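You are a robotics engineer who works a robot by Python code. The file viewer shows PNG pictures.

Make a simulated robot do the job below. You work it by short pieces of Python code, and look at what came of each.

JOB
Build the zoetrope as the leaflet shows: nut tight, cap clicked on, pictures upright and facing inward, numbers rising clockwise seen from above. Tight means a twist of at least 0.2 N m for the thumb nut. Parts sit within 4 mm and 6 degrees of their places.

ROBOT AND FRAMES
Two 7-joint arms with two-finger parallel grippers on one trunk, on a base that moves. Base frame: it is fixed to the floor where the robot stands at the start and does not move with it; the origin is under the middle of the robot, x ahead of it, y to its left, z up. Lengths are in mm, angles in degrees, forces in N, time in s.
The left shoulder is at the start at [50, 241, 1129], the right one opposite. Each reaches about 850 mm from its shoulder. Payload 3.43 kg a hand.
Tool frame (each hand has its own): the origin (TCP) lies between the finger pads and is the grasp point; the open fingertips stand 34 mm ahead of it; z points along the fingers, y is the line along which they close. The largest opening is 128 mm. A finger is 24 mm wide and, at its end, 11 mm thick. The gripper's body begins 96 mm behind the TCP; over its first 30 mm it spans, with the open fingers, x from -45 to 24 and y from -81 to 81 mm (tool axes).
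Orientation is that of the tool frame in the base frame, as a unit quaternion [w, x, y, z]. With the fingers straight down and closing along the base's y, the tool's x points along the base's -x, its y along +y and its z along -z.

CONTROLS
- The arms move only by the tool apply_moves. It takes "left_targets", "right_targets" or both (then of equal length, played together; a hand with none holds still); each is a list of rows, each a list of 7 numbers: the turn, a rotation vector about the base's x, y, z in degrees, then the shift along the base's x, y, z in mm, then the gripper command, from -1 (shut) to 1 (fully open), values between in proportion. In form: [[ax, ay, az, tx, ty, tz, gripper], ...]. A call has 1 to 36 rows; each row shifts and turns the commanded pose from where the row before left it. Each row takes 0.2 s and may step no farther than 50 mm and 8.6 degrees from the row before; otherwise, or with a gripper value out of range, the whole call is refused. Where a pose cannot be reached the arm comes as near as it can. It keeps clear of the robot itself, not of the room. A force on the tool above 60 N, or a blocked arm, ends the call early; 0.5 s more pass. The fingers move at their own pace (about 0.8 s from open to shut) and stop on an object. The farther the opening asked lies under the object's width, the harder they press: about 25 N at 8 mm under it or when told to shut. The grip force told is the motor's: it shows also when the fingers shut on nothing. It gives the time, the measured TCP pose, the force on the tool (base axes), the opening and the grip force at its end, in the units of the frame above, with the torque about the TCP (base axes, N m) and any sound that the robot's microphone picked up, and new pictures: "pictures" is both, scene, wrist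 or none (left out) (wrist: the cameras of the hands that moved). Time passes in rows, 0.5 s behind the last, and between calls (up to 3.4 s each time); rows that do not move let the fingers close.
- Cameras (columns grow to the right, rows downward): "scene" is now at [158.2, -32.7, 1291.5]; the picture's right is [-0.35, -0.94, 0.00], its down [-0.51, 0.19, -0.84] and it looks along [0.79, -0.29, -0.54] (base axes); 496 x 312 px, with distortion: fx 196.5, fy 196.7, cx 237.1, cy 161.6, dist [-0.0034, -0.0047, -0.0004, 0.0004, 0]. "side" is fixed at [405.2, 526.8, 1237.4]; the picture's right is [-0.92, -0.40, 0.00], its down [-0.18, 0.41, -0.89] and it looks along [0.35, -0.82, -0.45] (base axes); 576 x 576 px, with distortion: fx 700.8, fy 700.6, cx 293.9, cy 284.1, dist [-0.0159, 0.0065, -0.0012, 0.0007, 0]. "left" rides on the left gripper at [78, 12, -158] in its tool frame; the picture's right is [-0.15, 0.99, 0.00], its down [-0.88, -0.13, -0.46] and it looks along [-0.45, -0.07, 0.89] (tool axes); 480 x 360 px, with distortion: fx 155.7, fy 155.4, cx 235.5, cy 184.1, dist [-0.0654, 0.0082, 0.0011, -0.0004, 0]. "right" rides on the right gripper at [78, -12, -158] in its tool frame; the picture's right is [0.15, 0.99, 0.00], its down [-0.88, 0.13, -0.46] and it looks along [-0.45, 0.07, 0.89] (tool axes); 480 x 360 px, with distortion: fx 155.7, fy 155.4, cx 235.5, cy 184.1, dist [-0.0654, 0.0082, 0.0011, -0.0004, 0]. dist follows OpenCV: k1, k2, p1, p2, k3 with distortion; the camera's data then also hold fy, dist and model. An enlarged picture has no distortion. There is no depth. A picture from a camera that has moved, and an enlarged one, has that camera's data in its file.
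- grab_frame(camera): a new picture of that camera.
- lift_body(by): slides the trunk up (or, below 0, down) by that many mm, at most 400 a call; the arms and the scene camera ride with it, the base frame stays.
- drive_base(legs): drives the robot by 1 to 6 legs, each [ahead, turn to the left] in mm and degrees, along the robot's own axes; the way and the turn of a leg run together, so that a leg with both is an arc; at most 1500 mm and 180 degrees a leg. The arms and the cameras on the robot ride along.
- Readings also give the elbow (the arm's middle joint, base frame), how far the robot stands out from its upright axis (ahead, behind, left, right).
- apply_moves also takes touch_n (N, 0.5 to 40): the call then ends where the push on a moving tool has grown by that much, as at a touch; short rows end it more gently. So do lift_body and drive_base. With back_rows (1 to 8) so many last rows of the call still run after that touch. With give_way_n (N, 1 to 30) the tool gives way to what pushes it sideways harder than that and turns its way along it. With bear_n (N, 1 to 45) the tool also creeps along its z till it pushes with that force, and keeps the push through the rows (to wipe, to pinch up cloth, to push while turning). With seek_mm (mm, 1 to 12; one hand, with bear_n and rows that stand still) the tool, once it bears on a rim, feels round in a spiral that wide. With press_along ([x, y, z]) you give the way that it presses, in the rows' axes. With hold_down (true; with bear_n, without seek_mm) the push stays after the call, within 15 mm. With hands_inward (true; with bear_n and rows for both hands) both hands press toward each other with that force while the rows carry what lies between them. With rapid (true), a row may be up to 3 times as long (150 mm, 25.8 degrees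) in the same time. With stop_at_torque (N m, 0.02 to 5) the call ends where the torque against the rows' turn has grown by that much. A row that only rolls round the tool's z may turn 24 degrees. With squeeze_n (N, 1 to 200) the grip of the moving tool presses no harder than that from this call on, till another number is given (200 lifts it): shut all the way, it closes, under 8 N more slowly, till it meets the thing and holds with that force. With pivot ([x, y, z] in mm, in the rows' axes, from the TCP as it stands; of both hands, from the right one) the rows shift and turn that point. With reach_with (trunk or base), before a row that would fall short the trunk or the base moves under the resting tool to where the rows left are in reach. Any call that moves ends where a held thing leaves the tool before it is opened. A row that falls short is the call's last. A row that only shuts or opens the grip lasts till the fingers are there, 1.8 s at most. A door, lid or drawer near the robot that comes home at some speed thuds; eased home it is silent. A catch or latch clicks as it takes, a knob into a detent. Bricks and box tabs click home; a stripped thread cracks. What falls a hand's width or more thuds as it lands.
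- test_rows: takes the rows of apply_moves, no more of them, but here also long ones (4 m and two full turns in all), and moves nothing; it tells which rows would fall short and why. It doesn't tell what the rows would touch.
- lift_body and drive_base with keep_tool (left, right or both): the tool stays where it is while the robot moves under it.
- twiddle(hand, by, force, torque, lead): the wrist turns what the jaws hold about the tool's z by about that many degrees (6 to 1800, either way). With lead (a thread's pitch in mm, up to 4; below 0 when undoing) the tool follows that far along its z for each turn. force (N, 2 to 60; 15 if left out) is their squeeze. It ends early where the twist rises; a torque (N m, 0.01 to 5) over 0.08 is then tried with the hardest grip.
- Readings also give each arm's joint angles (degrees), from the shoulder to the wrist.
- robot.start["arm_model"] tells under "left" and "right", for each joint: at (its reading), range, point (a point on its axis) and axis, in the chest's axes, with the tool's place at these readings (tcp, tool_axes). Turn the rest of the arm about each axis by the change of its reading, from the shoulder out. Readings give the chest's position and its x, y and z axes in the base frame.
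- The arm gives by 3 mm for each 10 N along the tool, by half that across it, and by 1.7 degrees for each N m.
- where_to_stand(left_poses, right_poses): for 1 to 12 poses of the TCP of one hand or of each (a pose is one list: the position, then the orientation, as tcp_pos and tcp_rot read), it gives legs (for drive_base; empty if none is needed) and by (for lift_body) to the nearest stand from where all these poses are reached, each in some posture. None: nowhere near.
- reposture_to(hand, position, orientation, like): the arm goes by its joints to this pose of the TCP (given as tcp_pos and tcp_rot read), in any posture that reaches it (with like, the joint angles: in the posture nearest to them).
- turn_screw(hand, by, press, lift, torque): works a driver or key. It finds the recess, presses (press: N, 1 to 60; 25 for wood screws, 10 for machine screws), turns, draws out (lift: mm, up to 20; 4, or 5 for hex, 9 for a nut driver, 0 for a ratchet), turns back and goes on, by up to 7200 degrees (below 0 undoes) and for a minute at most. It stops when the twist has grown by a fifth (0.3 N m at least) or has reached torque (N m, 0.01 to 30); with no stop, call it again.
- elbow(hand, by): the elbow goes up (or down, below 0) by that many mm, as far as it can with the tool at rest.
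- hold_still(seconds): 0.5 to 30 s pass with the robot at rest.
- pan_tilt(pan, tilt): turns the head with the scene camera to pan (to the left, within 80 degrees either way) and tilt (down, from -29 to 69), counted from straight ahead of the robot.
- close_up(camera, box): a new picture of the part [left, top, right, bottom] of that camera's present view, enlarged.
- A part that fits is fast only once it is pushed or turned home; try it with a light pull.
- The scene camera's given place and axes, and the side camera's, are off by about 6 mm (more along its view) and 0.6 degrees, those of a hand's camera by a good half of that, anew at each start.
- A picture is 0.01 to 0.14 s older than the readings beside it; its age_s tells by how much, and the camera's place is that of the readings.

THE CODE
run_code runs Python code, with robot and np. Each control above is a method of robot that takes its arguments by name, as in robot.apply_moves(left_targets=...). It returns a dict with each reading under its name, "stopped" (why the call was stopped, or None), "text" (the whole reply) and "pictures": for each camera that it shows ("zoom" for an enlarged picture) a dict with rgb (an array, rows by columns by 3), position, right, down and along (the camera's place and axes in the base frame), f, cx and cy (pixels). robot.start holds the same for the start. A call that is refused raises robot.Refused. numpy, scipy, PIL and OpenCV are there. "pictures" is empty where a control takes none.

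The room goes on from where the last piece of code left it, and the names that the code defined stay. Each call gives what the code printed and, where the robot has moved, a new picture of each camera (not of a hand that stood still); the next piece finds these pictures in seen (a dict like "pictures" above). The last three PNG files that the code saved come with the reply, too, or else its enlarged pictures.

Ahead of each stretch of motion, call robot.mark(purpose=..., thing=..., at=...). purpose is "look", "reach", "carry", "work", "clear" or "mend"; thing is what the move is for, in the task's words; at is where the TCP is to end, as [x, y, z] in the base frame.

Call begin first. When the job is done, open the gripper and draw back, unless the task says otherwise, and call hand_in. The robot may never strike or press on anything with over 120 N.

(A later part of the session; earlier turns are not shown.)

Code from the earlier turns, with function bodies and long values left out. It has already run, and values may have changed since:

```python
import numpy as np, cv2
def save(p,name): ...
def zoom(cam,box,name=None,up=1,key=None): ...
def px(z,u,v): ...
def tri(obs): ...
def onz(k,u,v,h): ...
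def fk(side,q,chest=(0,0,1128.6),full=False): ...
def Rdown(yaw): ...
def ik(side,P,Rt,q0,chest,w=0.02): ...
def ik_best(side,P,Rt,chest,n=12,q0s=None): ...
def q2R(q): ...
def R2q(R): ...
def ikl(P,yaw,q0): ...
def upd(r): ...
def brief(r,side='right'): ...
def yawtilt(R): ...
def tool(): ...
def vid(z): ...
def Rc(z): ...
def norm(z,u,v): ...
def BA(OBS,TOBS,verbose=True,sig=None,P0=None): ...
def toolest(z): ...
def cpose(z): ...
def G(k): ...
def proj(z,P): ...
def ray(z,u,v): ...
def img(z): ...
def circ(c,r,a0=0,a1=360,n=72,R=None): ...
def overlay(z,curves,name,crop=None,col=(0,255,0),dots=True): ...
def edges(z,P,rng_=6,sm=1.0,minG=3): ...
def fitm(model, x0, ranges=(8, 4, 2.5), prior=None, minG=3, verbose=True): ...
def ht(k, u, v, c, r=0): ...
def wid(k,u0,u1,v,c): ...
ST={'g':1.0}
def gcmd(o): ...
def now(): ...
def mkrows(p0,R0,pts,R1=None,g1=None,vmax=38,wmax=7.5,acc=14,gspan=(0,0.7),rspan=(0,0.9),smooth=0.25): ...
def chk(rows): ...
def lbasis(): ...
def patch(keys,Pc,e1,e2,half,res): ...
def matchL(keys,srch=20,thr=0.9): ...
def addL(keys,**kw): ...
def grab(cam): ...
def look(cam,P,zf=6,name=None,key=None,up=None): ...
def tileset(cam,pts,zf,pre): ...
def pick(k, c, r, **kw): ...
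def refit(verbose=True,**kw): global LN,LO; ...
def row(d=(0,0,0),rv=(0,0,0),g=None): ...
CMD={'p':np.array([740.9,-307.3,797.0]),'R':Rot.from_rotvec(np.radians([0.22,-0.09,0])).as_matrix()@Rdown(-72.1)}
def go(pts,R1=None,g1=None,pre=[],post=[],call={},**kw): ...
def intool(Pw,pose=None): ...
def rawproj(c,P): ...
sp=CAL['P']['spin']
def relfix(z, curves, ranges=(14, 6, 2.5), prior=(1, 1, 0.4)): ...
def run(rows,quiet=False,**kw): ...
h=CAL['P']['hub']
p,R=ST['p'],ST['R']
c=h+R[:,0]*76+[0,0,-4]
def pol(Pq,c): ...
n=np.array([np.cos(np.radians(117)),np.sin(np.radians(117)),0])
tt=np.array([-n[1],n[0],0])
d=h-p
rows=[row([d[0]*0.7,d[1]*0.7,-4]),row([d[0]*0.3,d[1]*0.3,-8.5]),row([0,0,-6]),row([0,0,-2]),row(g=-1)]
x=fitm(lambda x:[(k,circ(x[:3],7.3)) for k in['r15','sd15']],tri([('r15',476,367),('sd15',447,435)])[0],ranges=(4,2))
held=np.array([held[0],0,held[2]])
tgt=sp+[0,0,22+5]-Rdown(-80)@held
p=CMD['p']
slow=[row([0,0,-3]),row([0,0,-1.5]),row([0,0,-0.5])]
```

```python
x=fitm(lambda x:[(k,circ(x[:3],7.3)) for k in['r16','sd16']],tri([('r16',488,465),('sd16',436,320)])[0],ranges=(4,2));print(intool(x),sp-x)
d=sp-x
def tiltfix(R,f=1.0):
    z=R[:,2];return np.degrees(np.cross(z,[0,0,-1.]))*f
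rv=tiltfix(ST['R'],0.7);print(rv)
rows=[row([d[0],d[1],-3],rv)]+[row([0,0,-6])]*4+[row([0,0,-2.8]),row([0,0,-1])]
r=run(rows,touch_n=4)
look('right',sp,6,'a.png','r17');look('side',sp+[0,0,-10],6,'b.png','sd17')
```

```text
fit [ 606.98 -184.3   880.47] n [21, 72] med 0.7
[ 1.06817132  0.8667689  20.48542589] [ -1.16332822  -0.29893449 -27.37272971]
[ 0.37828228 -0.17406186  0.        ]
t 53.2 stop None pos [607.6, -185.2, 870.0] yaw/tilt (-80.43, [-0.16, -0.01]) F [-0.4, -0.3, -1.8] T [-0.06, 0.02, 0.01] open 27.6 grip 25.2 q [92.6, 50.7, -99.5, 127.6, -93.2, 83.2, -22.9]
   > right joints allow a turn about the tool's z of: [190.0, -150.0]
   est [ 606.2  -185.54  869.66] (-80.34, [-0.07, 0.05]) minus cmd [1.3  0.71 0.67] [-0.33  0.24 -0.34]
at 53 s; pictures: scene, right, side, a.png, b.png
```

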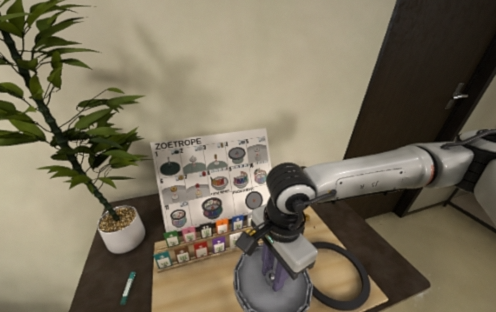

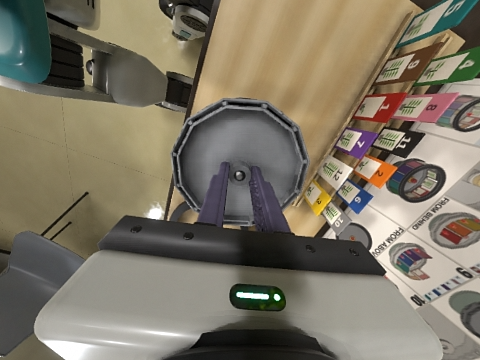

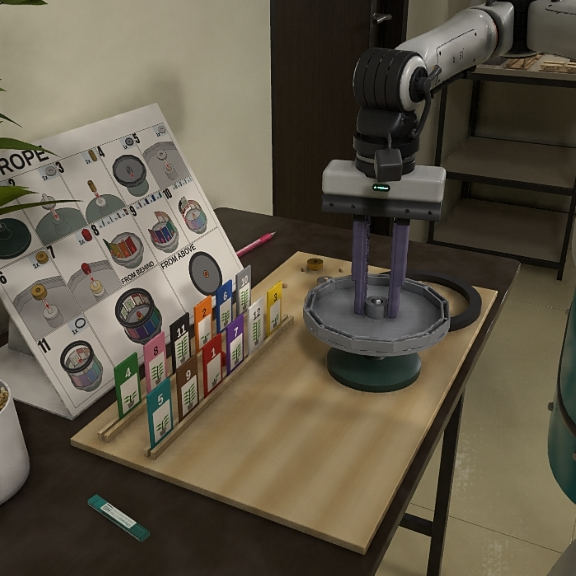

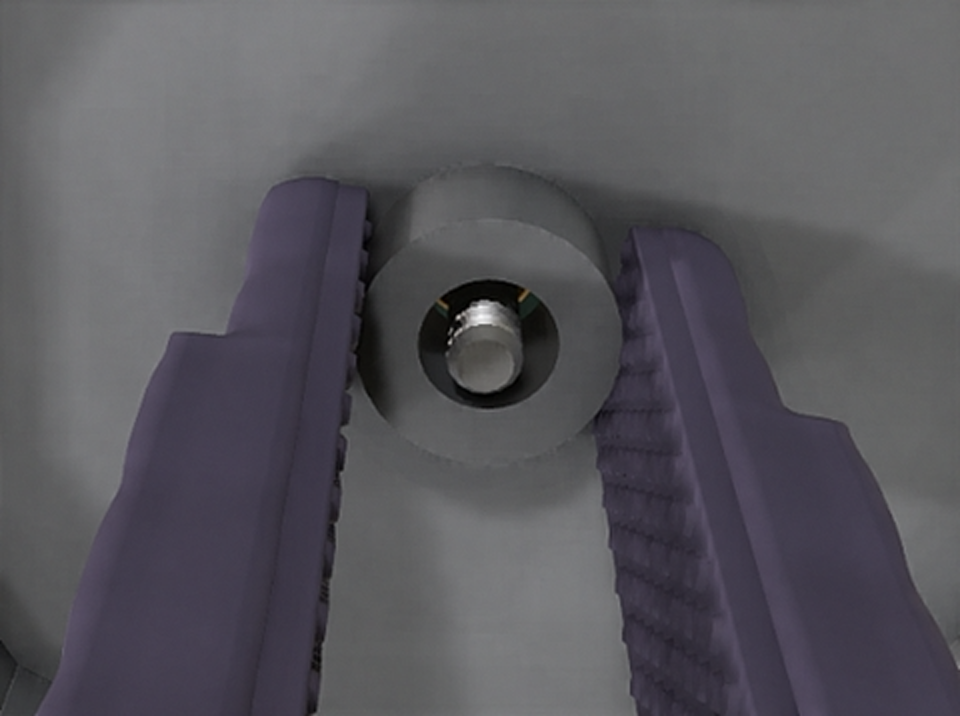

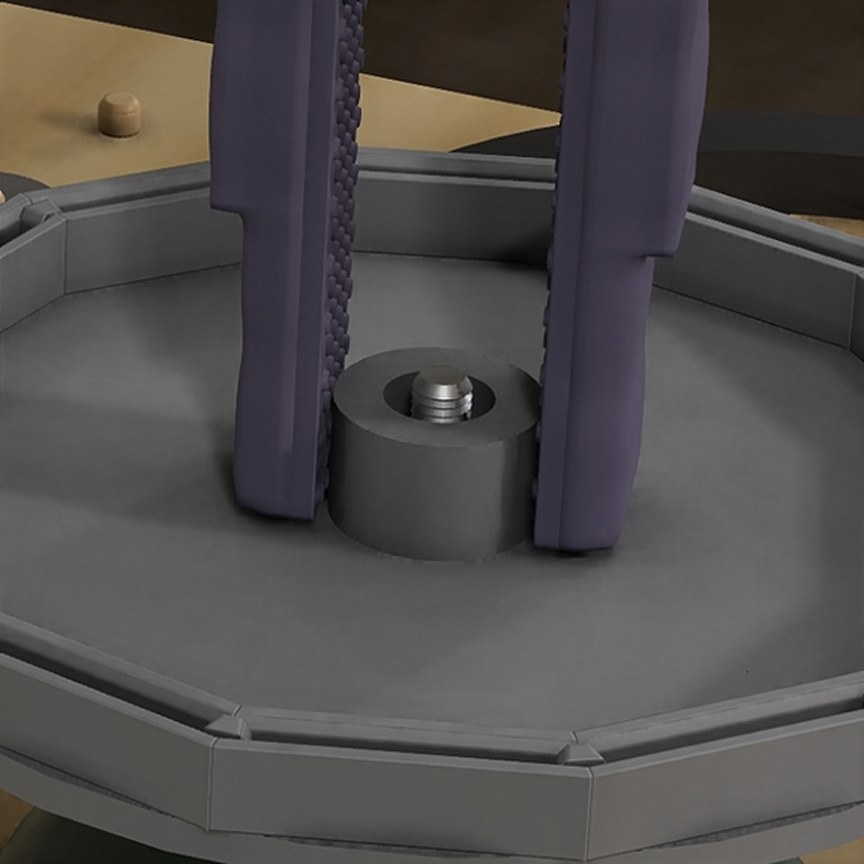

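```python
a=tri([('r17',485,364),('sd17',443,375)]);b=tri([('r17',488,343.5),('sd17',439.5,396)]);print(a,b,sp)
def tri2(obs):
    A=np.zeros((3,3));b=np.zeros(3)
    for k,u,v in obs:
        o,d=ray(k,u,v);M=np.eye(3)-np.outer(d,d);A+=M;b+=M@o
    return np.linalg.solve(A,b)
d=tri2([('r17',485,364),('sd17',443,375)])-tri2([('r17',488,343.5),('sd17',439.5,396)]);print(d)
rows=[row([d[0]-0.15,d[1],-1.5]),row([0,0,-1.5]),row([0,0,-2]),row([0,0,-3])]+[row([0,0,-5])]*3+[row([0,0,-2.5]),row([0,0,-1.5]),row([0,0,-1]),row([0,0,-1])]
r=run(rows,touch_n=6)
look('right',sp,6,'a.png','r18');look('side',sp+[0,0,-20],6,'b.png','sd18')
```

```text
(array([ 606. , -185.3,  852.5]), [0.0, 0.0]) (array([ 606., -184.,  850.]), [0.0, 0.0]) [ 605.81849644 -184.60313598  853.09991092]
[ 0.05760804 -1.25230698  2.5073643 ]
t 56.3 stop stopped in row 11 (right hand): the force on the tool changed by as much as was asked; the commanded pose now lies on the row's line, as far along as the tool got pos [606.5, -187.0, 843.1] yaw/tilt (-80.43, [-0.16, -0.01]) F [0.3, 0.2, 0.9] T [0.02, 0.01, -0.01] open 27.6 grip 24.7 q [89.3, 50.7, -101.4, 126.9, -97.5, 80.8, -23.0]
   > right joints allow a turn about the tool's z of: [190.0, -150.0]
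   > stopped in row 11 (right hand): the force on the tool changed by as much as was asked; the commanded pose now lies on the row's line, as far along as the tool got
   est [ 605.55 -187.45  842.26] (-80.43, [-0.1, 0.01]) minus cmd [ 0.75  0.05 -0.  ] [-0.37  0.27 -0.43]
at 56 s; pictures: scene, right, side, a.png, b.png
```

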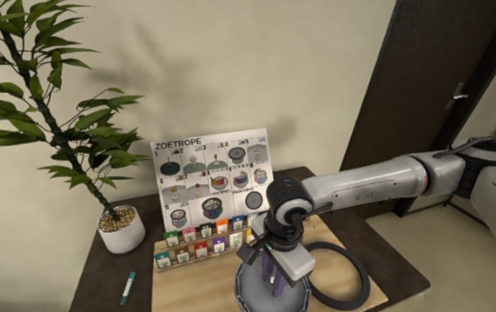

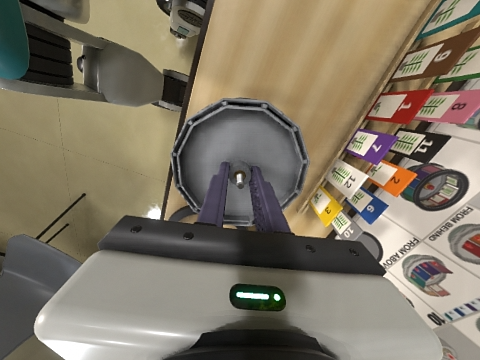

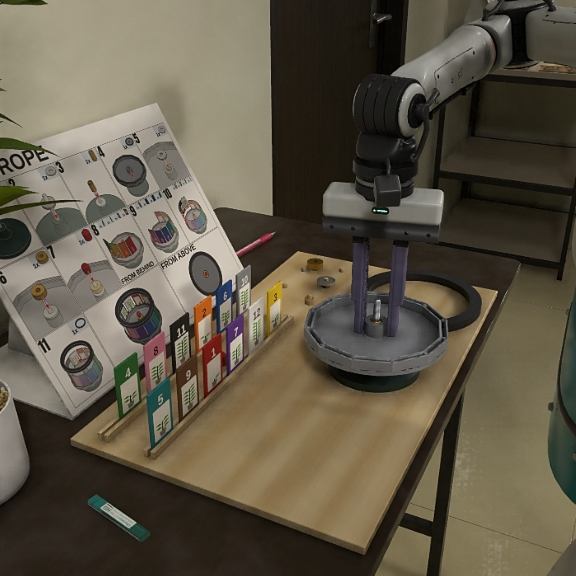

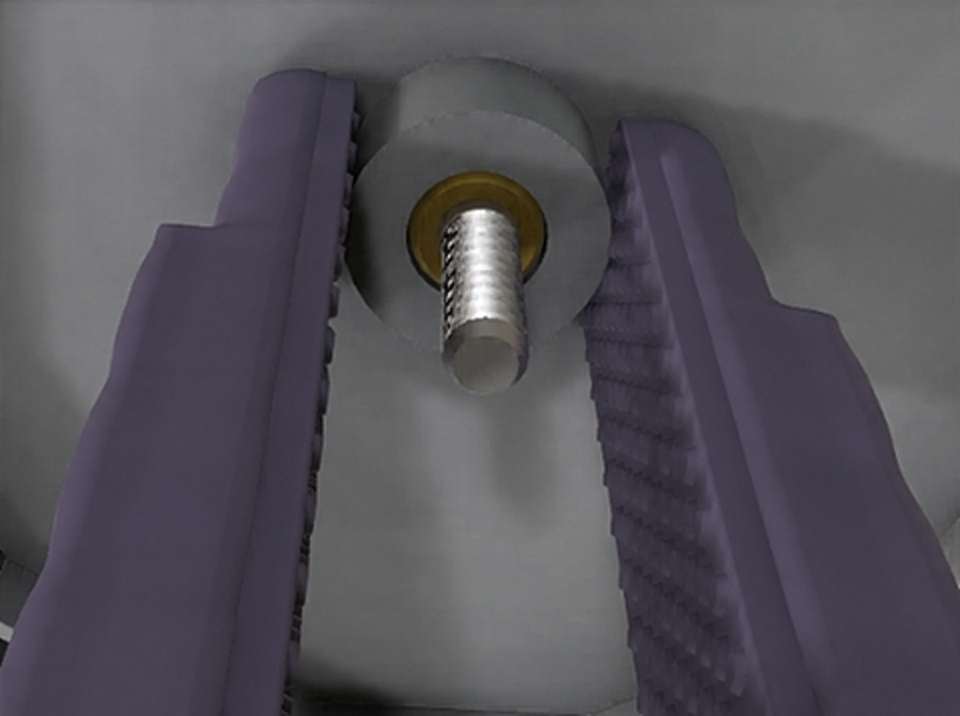

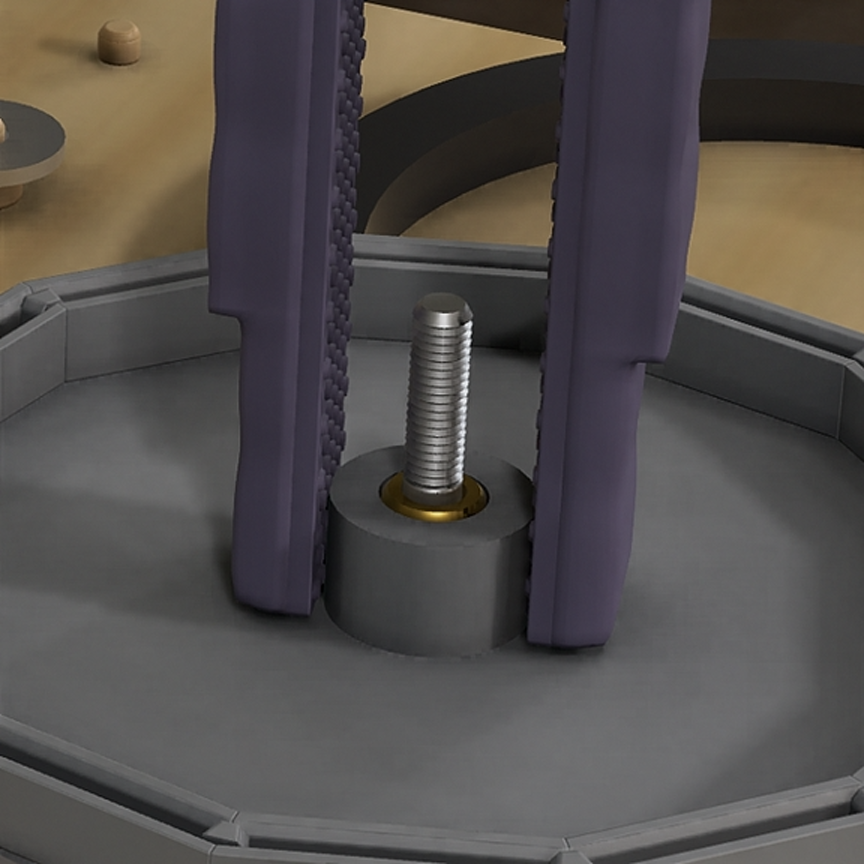

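```python
CMD['p']=np.array([605.8,-186.6,842.8]);CMD['R']=ST['R']
w=np.array([739.2,-366.2,770.3])
robot.mark(purpose='clear',thing='drum',at=[606,-186,900])
r=run([row(g=gcmd(41))],quiet=True)
robot.mark(purpose='reach',thing='second washer',at=[739.2,-366.2,798.7])
p=CMD['p']
r=go([p+[0,0,72],[w[0]-15,w[1]+20,885],[w[0],w[1],850],[w[0],w[1],818]],Rdown(-72),acc=9,smooth=0.2,post=slow)
look('right',w,6,'a.png','r19');look('side',w,6,'b.png','sd19');look('side',sp+[0,0,-30],3,'c.png','sd19b')
x=fitm(lambda x:[('r19',circ([x[0],x[1],w[2]],14))],w[:2],ranges=(14,5,2));print(x-ST['p'][:2])
```

```text
t 60.7 stop None pos [740.9, -366.2, 813.0] yaw/tilt (-71.86, [-0.07, -0.09]) F [0.1, -0.1, 0.3] T [0.01, -0.01, -0.01] open 0.1 grip 12.3 q [84.6, 59.6, -98.5, 90.4, -92.9, 76.9, -76.9]
   > right joints allow a turn about the tool's z of: [250.0, -90.0]
   est [ 740.61 -365.88  813.08] (-71.91, [0.0, -0.02]) minus cmd [1.41 0.32 0.08] [-0.02 -0.    0.09]
fit [ 739.87 -366.11] n [33] med 0.32
[-0.74026683 -0.23341295]
at 61 s; pictures: scene, right, side, a.png, b.png, c.png
```

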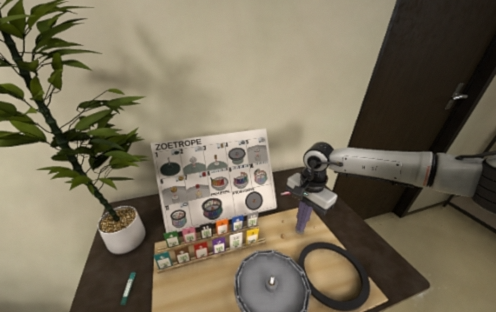

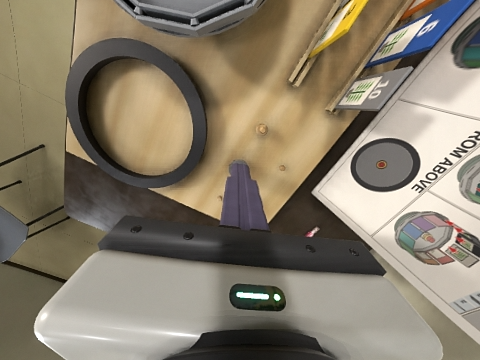

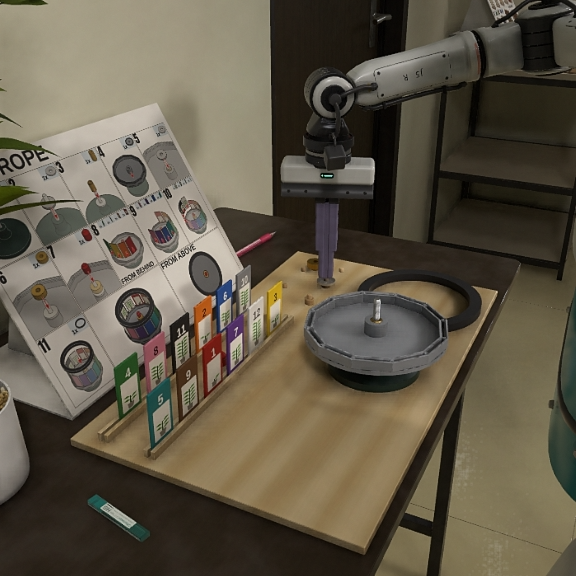

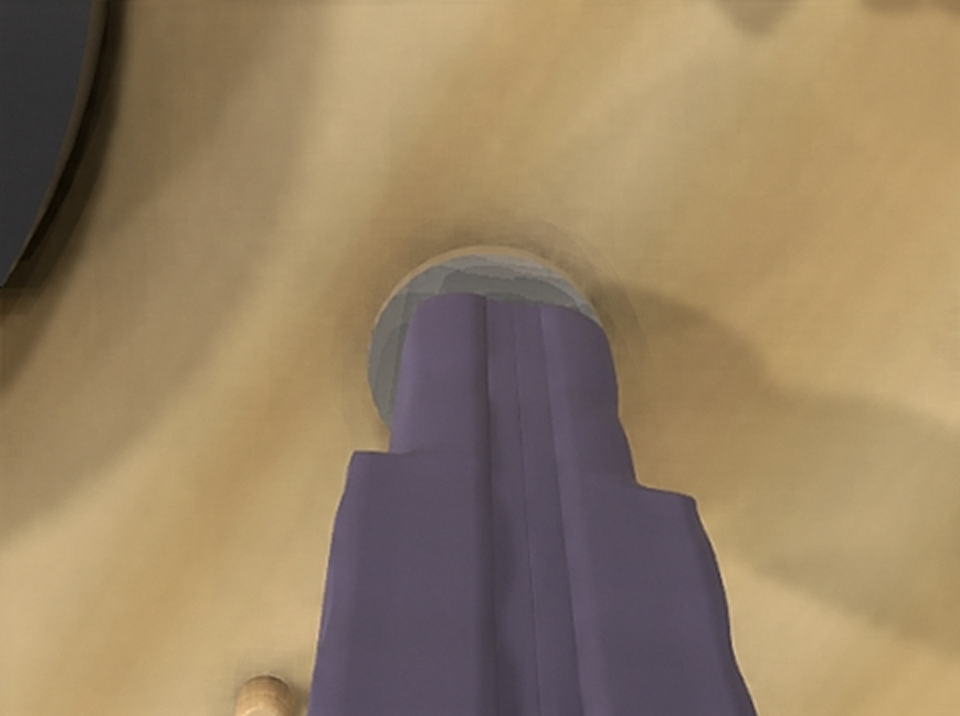

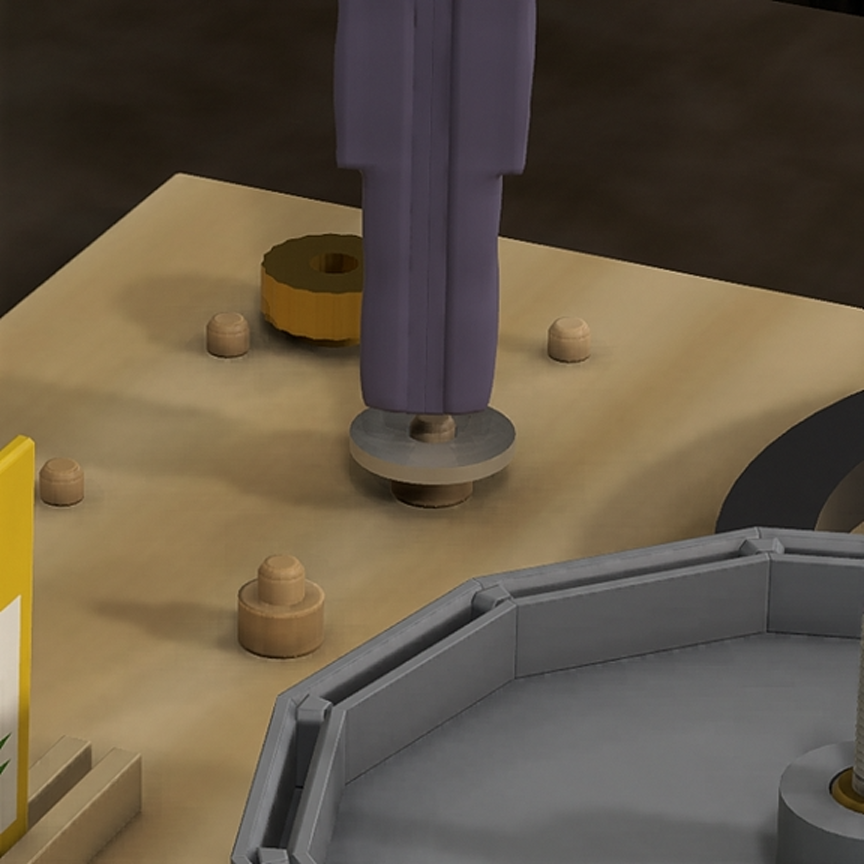

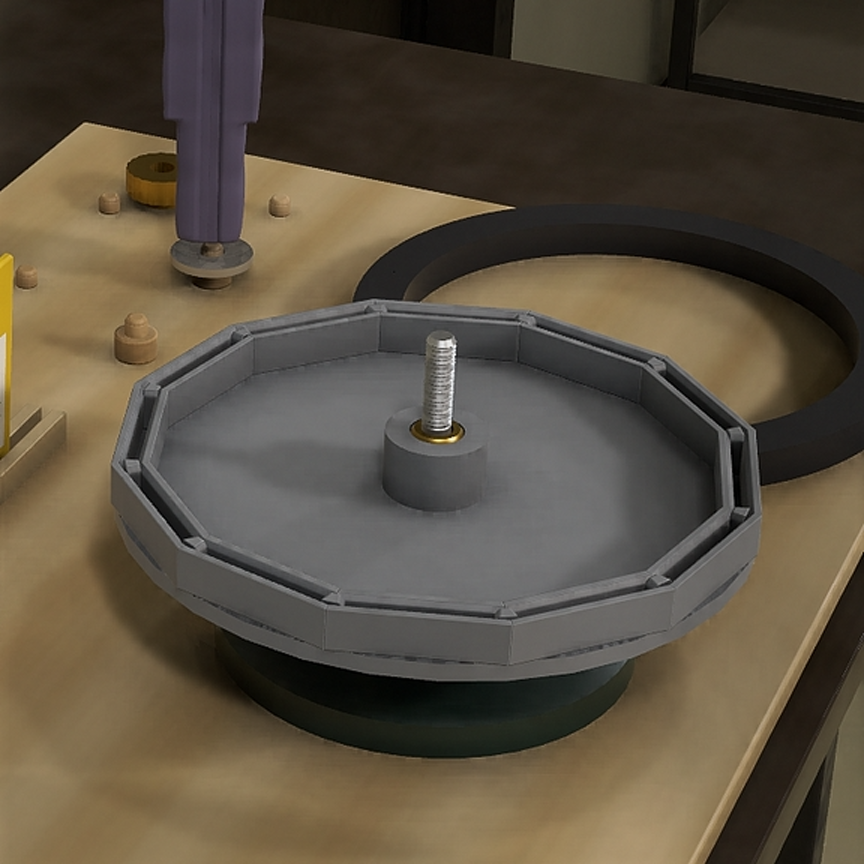

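```python
def go(pts,R1=None,g1=None,tail=(),call={},**kw):
    # tail: last, slow downward steps that end at the last point
    pts=[np.array(q,float) for q in pts];pts[-1]=pts[-1]+[0,0,sum(tail)]
    rows=mkrows(CMD['p'],CMD['R'],pts,R1,g1,**kw)
    rows+=[[0.,0.,0.,0.,0.,-float(t),rows[-1][6]] for t in tail]
    return run(rows,**call)
TAIL=(3,1.5,0.5)
d=np.r_[x-ST['p'][:2],0]
robot.mark(purpose='mend',thing='second washer: reopen the fingers',at=[739.2,-366.2,813])
r=run([row(g=gcmd(41))],quiet=True)
robot.mark(purpose='reach',thing='second washer',at=[739.2,-366.2,798.7])
rows=[row([d[0]*0.7,d[1]*0.7,-4]),row([d[0]*0.3,d[1]*0.3,-6]),row([0,0,-3.2]),row([0,0,-1]),row(g=-1)]
r=run(rows)
look('right',w,6,'a.png','r20');look('side',w,6,'b.png','sd20')
```

```text
t 63.2 stop None pos [739.7, -366.8, 799.0] yaw/tilt (-71.86, [0.09, -0.07]) F [0.7, 0.1, 0.4] T [0.01, -0.03, -0.03] open 25.3 grip 24.9 q [83.0, 59.4, -98.9, 90.0, -93.7, 75.1, -76.9]
   > right joints allow a turn about the tool's z of: [250.0, -90.0]
   est [ 738.88 -366.85  798.96] (-71.89, [0.06, -0.01]) minus cmd [ 0.42 -0.42  0.16] [-0.01 -0.06  0.11]
at 63 s; pictures: scene, right, side, a.png, b.png
```

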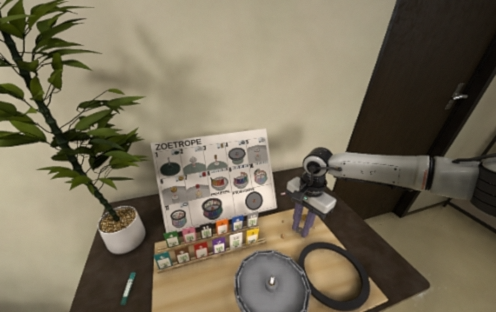

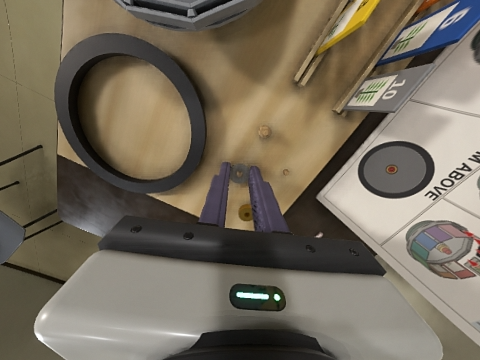

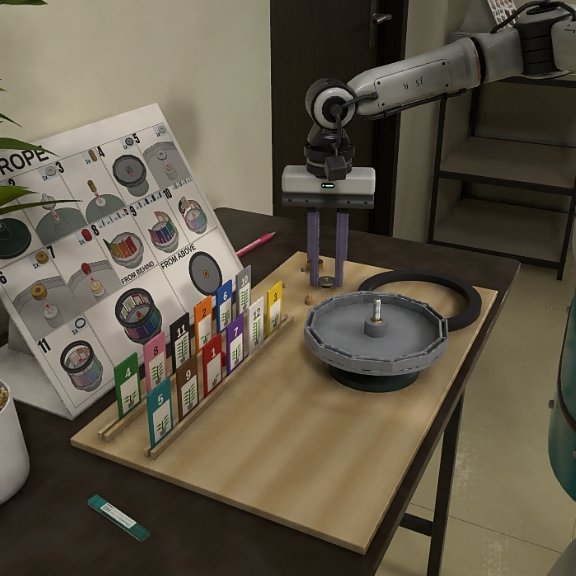

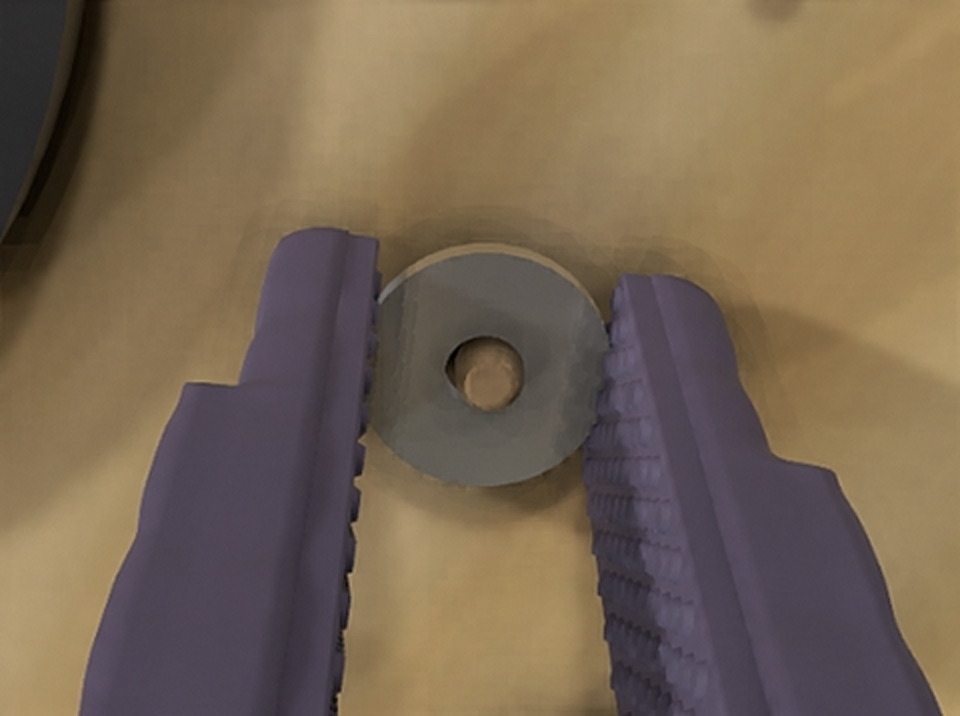

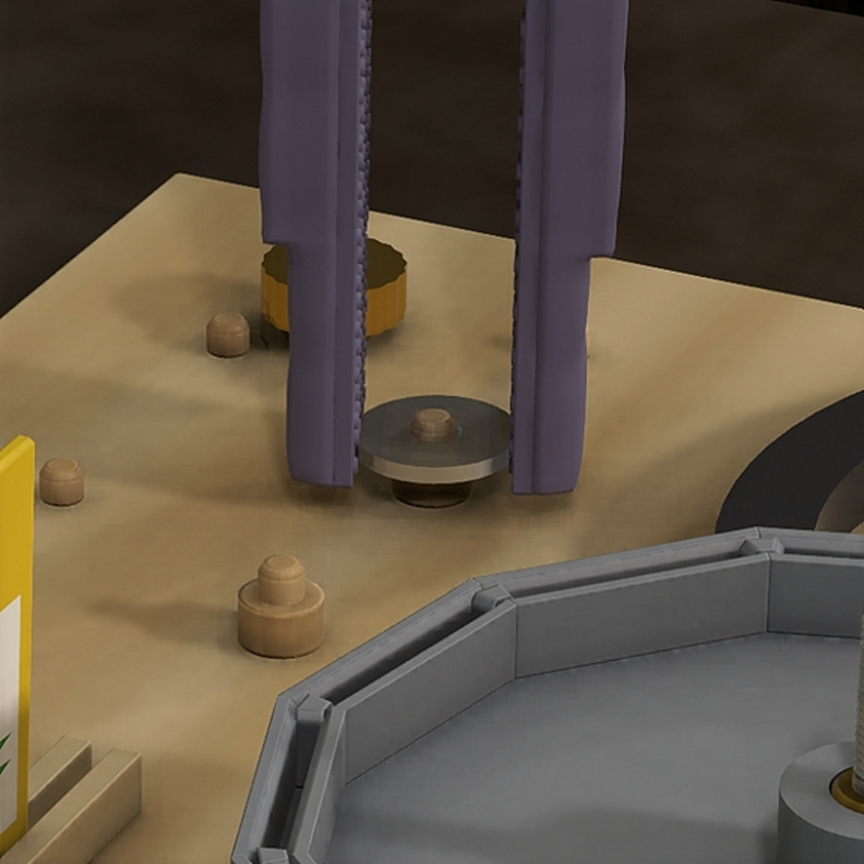

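```python
print(proj('sd17',sp),proj('sd18',sp))
held=intool(onz('r20',485,372,ST['p'][2]-28.5));print(held)
held[1]=0
tgt=sp+[0,0,3+4]-Rdown(-72)@held
robot.mark(purpose='carry',thing='second washer, onto the spindle',at=[float(tgt[0]),float(tgt[1]),859])
p=CMD['p']
r=go([p+[0,0,65],[tgt[0]+35,tgt[1]-47,910],[tgt[0],tgt[1],908],tgt],Rdown(-72),acc=8,tail=TAIL)
look('right',sp,6,'a.png','r21');look('side',sp+[0,0,0],6,'b.png','sd21')
```

```text
[443.14624961 373.09921747] [443.14624961 301.09921747]
[-0.0684605   0.14370101 28.50019097]
t 66.5 stop None pos [606.1, -184.3, 888.2] yaw/tilt (-71.86, [-0.07, -0.09]) F [0.6, 0.4, 0.3] T [0.01, 0.02, 0.02] open 25.3 grip 25.4 q [94.5, 50.9, -97.0, 127.9, -89.9, 85.5, -31.4]
   > right joints allow a turn about the tool's z of: [200.0, -140.0]
   est [ 605.93 -184.28  888.92] (-71.9, [-0.01, -0.08]) minus cmd [0.14 0.26 0.32] [-0.08  0.01  0.1 ]
at 67 s; pictures: scene, right, side, a.png, b.png
```

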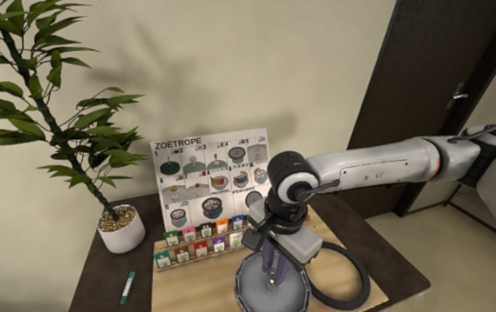

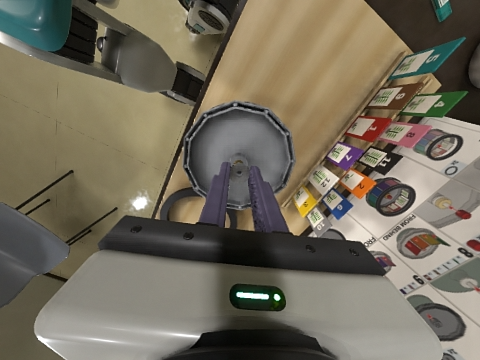

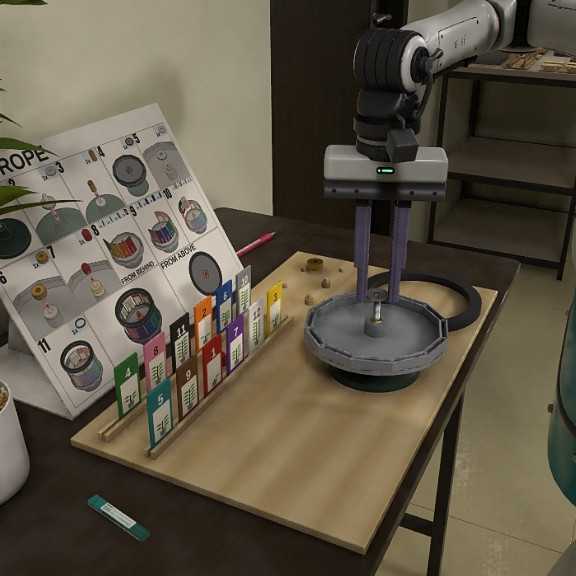

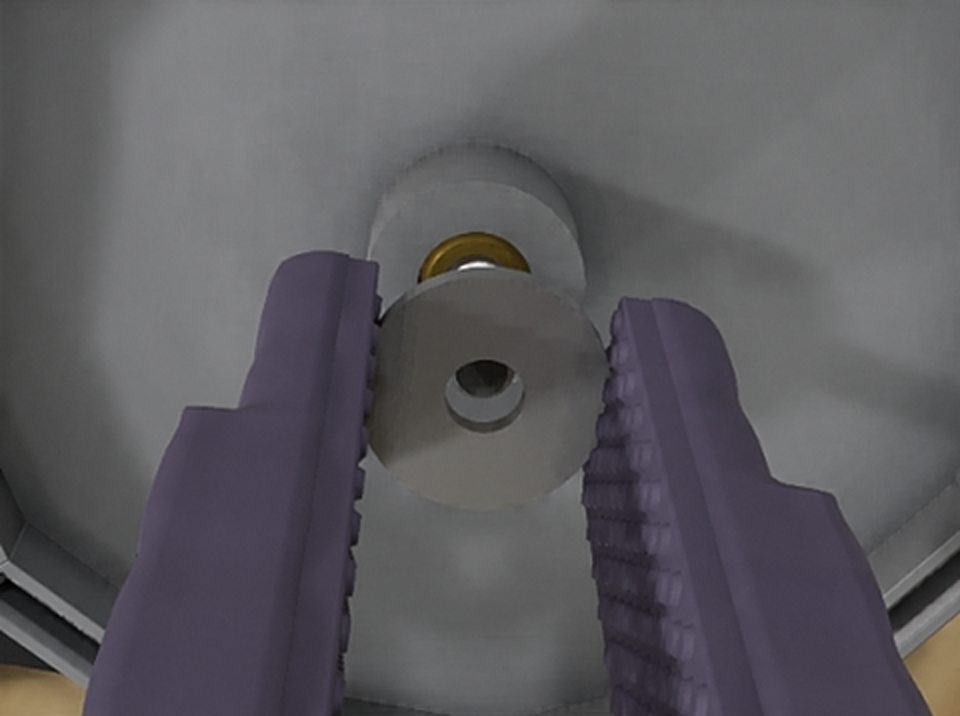

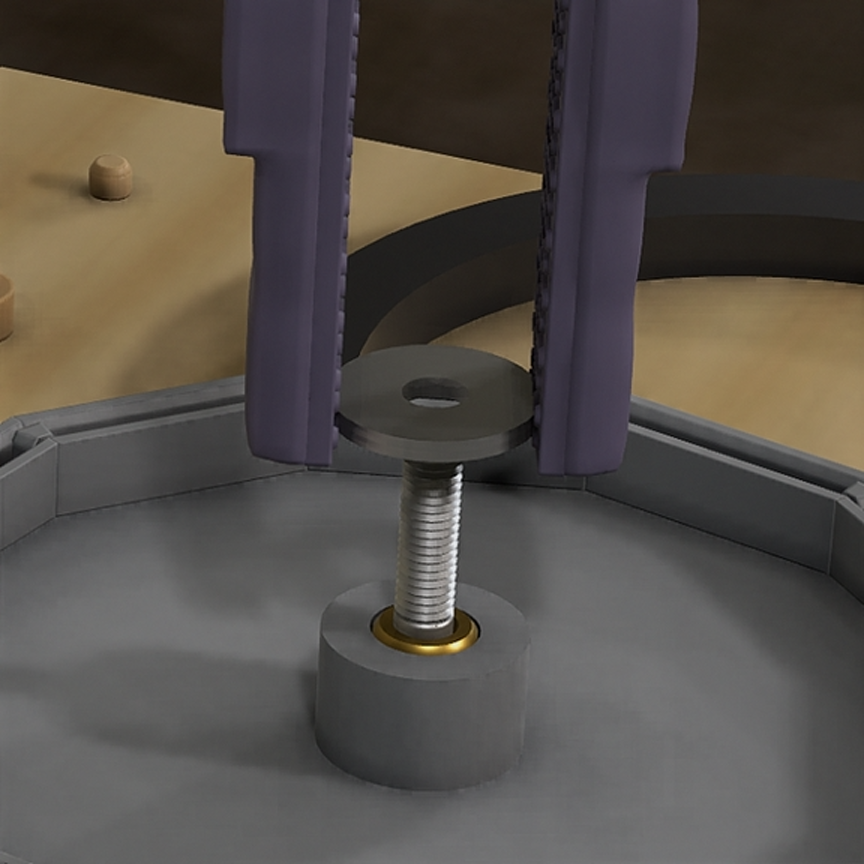

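```python
x=fitm(lambda x:[(k,circ(x[:3],4.37)) for k in['r21','sd21']]+[(k,circ(x[:3],14,*a)) for k in['r21','sd21'] for a in[(70,150),(250,330)]],tri2([('r21',484,396),('sd21',433,393)]),ranges=(4,2))
hb=fitm(lambda x:[('r21',circ(x[:3],14,50,170)),('r21',circ(x[:3],7.3,50,170)),('sd21',circ(x[:3],14))],[605.8,-184.8,824.3],ranges=(8,4,2))
print(intool(x),sp-x,hb-x)
cs=[circ(x,14),circ(x,4.37,n=24),circ(sp,3,n=24),circ(sp-[0,0,27],4,n=24),circ(hb,14)]
overlay('r21',cs,'a.png',(sp,200));overlay('sd21',cs,'b.png',(sp-[0,0,10],250))
```

```text
fit [ 606.22 -184.81  859.47] n [67, 61, 40, 31, 69, 67] med 0.48
fit [ 605.72 -185.51  823.83] n [54, 72, 56] med 0.24
[-0.55905208  0.12632648 29.44978731] [-0.40163893  0.20598629 -6.37320415] [ -0.50058839  -0.69749837 -35.64367771]
at 67 s; pictures: a.png, b.png
```

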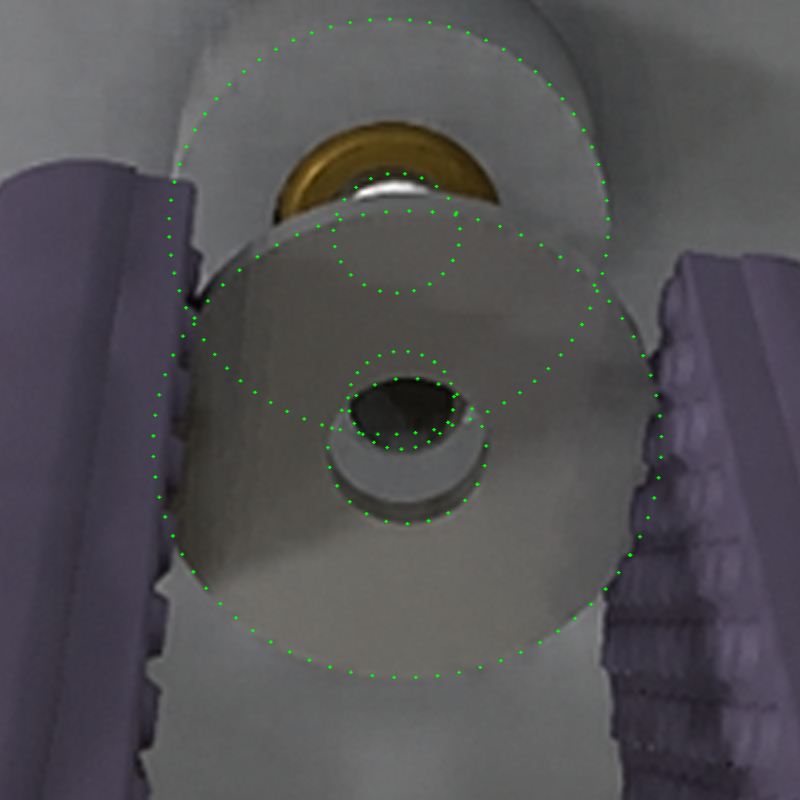

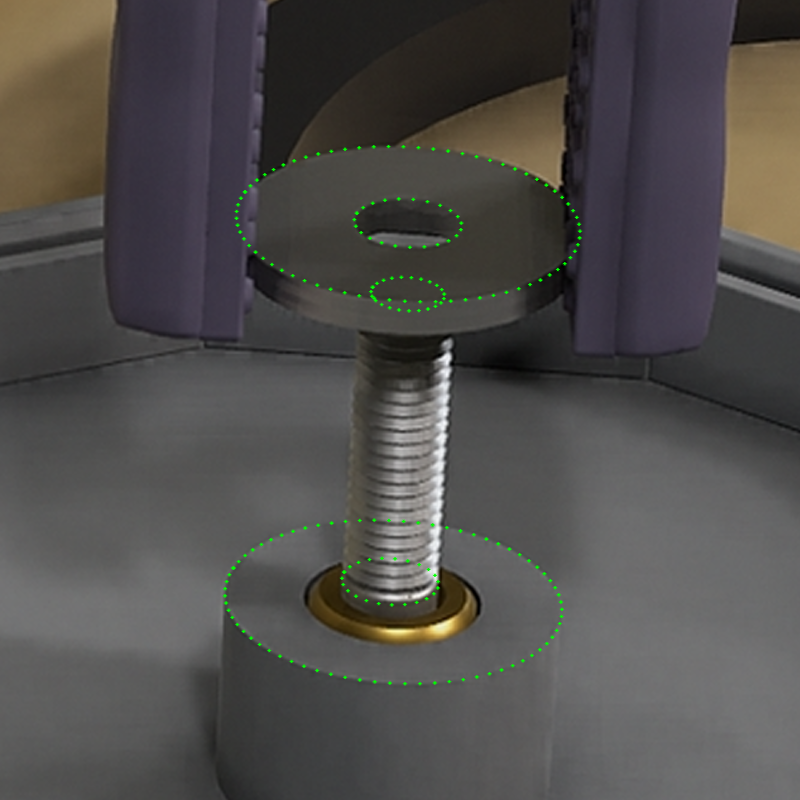

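```python
rows=[row([-0.4,-0.1,-2]),row([0,0,-2]),row([0,0,-3])]+[row([0,0,-5])]*4+[row([0,0,-2.3]),row([0,0,-1.2]),row([0,0,-0.8]),row([0,0,-0.6])]
r=run(rows,touch_n=4)
look('right',sp,6,'a.png','r22');look('side',sp+[0,0,-20],6,'b.png','sd22')
```

```text
t 69.5 stop stopped in row 11 (right hand): the force on the tool changed by as much as was asked; the commanded pose now lies on the row's line, as far along as the tool got pos [606.0, -184.0, 860.2] yaw/tilt (-71.86, [-0.07, -0.09]) F [-0.1, 0.3, 0.5] T [-0.02, 0.02, -0.02] open 25.3 grip 25.3 q [90.7, 50.7, -99.3, 127.5, -94.9, 82.9, -31.2]
   > right joints allow a turn about the tool's z of: [200.0, -140.0]
   > stopped in row 11 (right hand): the force on the tool changed by as much as was asked; the commanded pose now lies on the row's line, as far along as the tool got
   est [ 606.17 -185.24  859.26] (-71.88, [-0.02, -0.01]) minus cmd [ 0.77 -0.61 -0.  ] [-0.01  0.02  0.12]
at 70 s; pictures: scene, right, side, a.png, b.png
```

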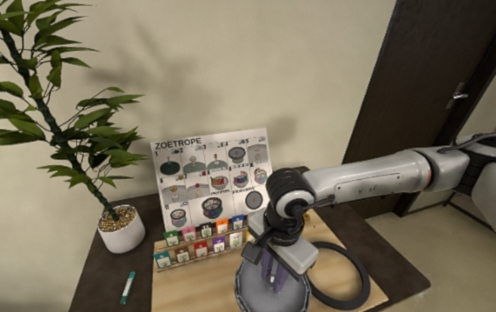

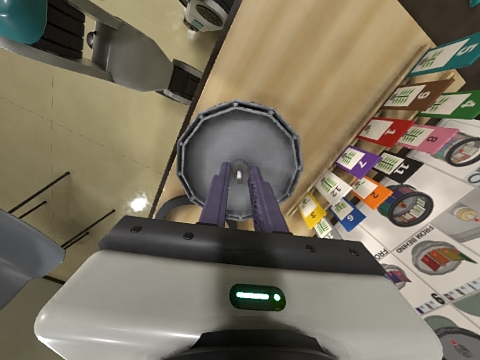

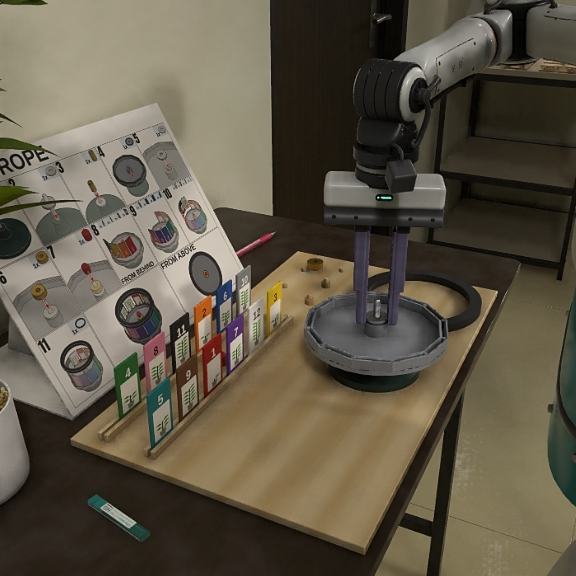

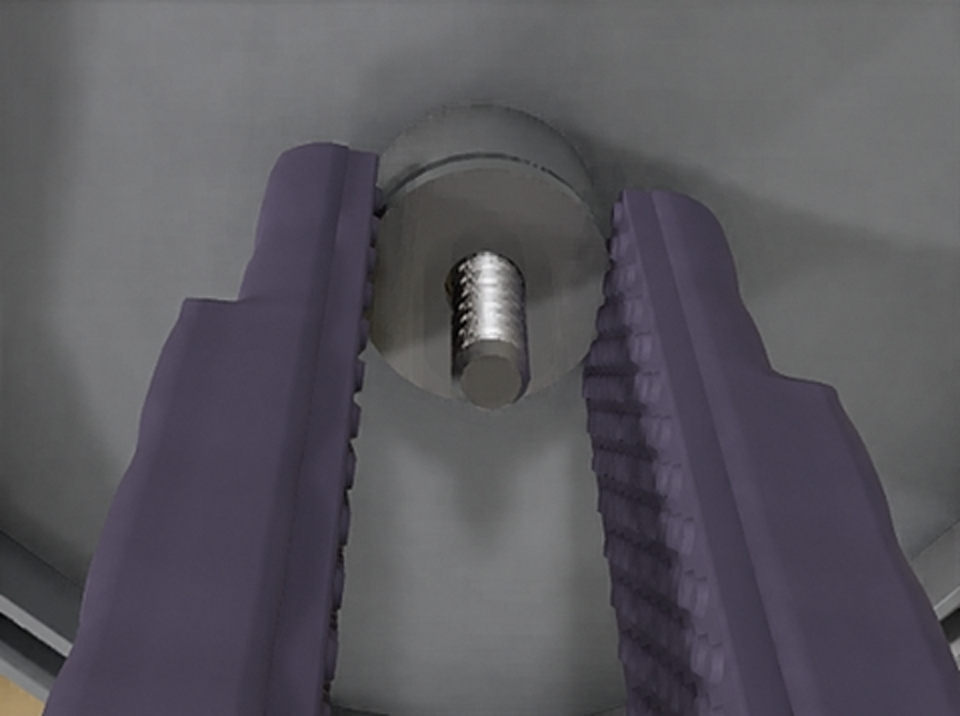

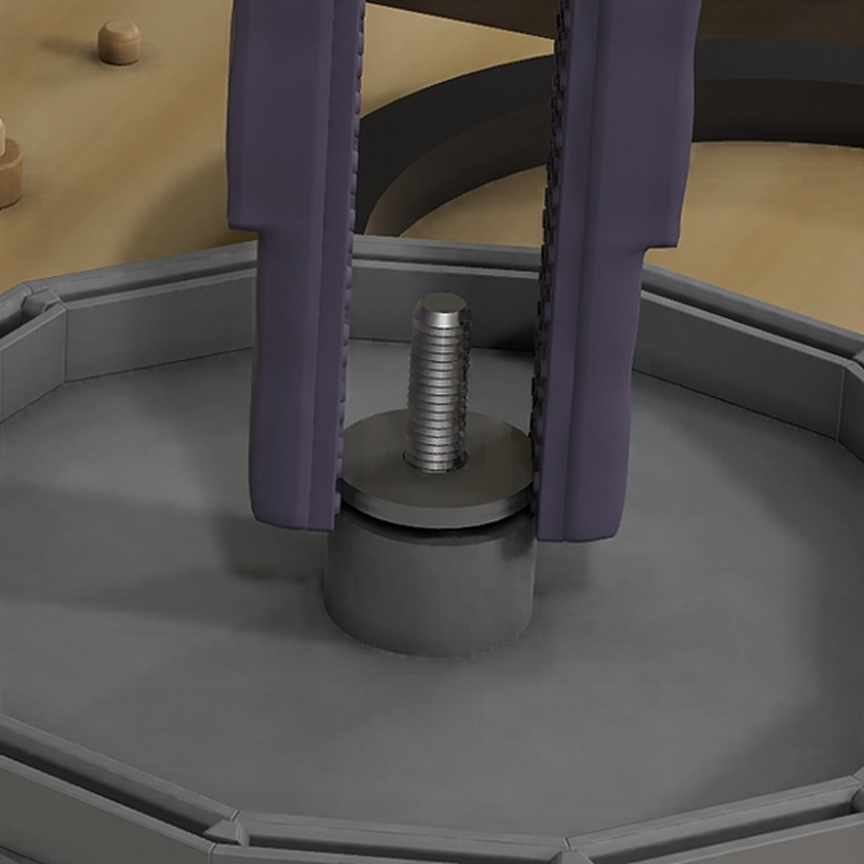

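```python
CMD['p']=np.array([605.8,-184.8,859.5]);CMD['R']=ST['R']
nt=np.array([778.3,-418.5,772.5])
robot.mark(purpose='clear',thing='second washer',at=[606,-185,900])
r=run([row(g=gcmd(40))],quiet=True)
robot.mark(purpose='reach',thing='thumb nut',at=[778.3,-418.5,797.5])
p=CMD['p']
r=go([p+[0,0,56],[nt[0]-20,nt[1]+27,885],[nt[0],nt[1],850],[nt[0],nt[1],812]],Rdown(-107),acc=9,smooth=0.2,tail=TAIL,rspan=(0.15,0.85))
look('right',nt,6,'a.png','r23');look('side',nt,6,'b.png','sd23');look('side',sp+[0,0,-30],6,'c.png','sd23b')
```

```text
t 74.2 stop None pos [777.9, -418.7, 810.7] yaw/tilt (-106.67, [0.02, 0.16]) F [0.4, 0.3, -0.1] T [0.02, 0.02, 0.02] open 40.3 grip 0.1 q [86.1, 56.7, -100.1, 75.0, -88.5, 76.4, -55.2]
   > right joints allow a turn about the tool's z of: [220.0, -110.0]
   est [ 778.19 -418.39  810.17] (-106.69, [0.11, 0.12]) minus cmd [-0.11  0.11 -1.83] [ 0.12 -0.11  0.31]
at 74 s; pictures: scene, right, side, a.png, b.png, c.png
```

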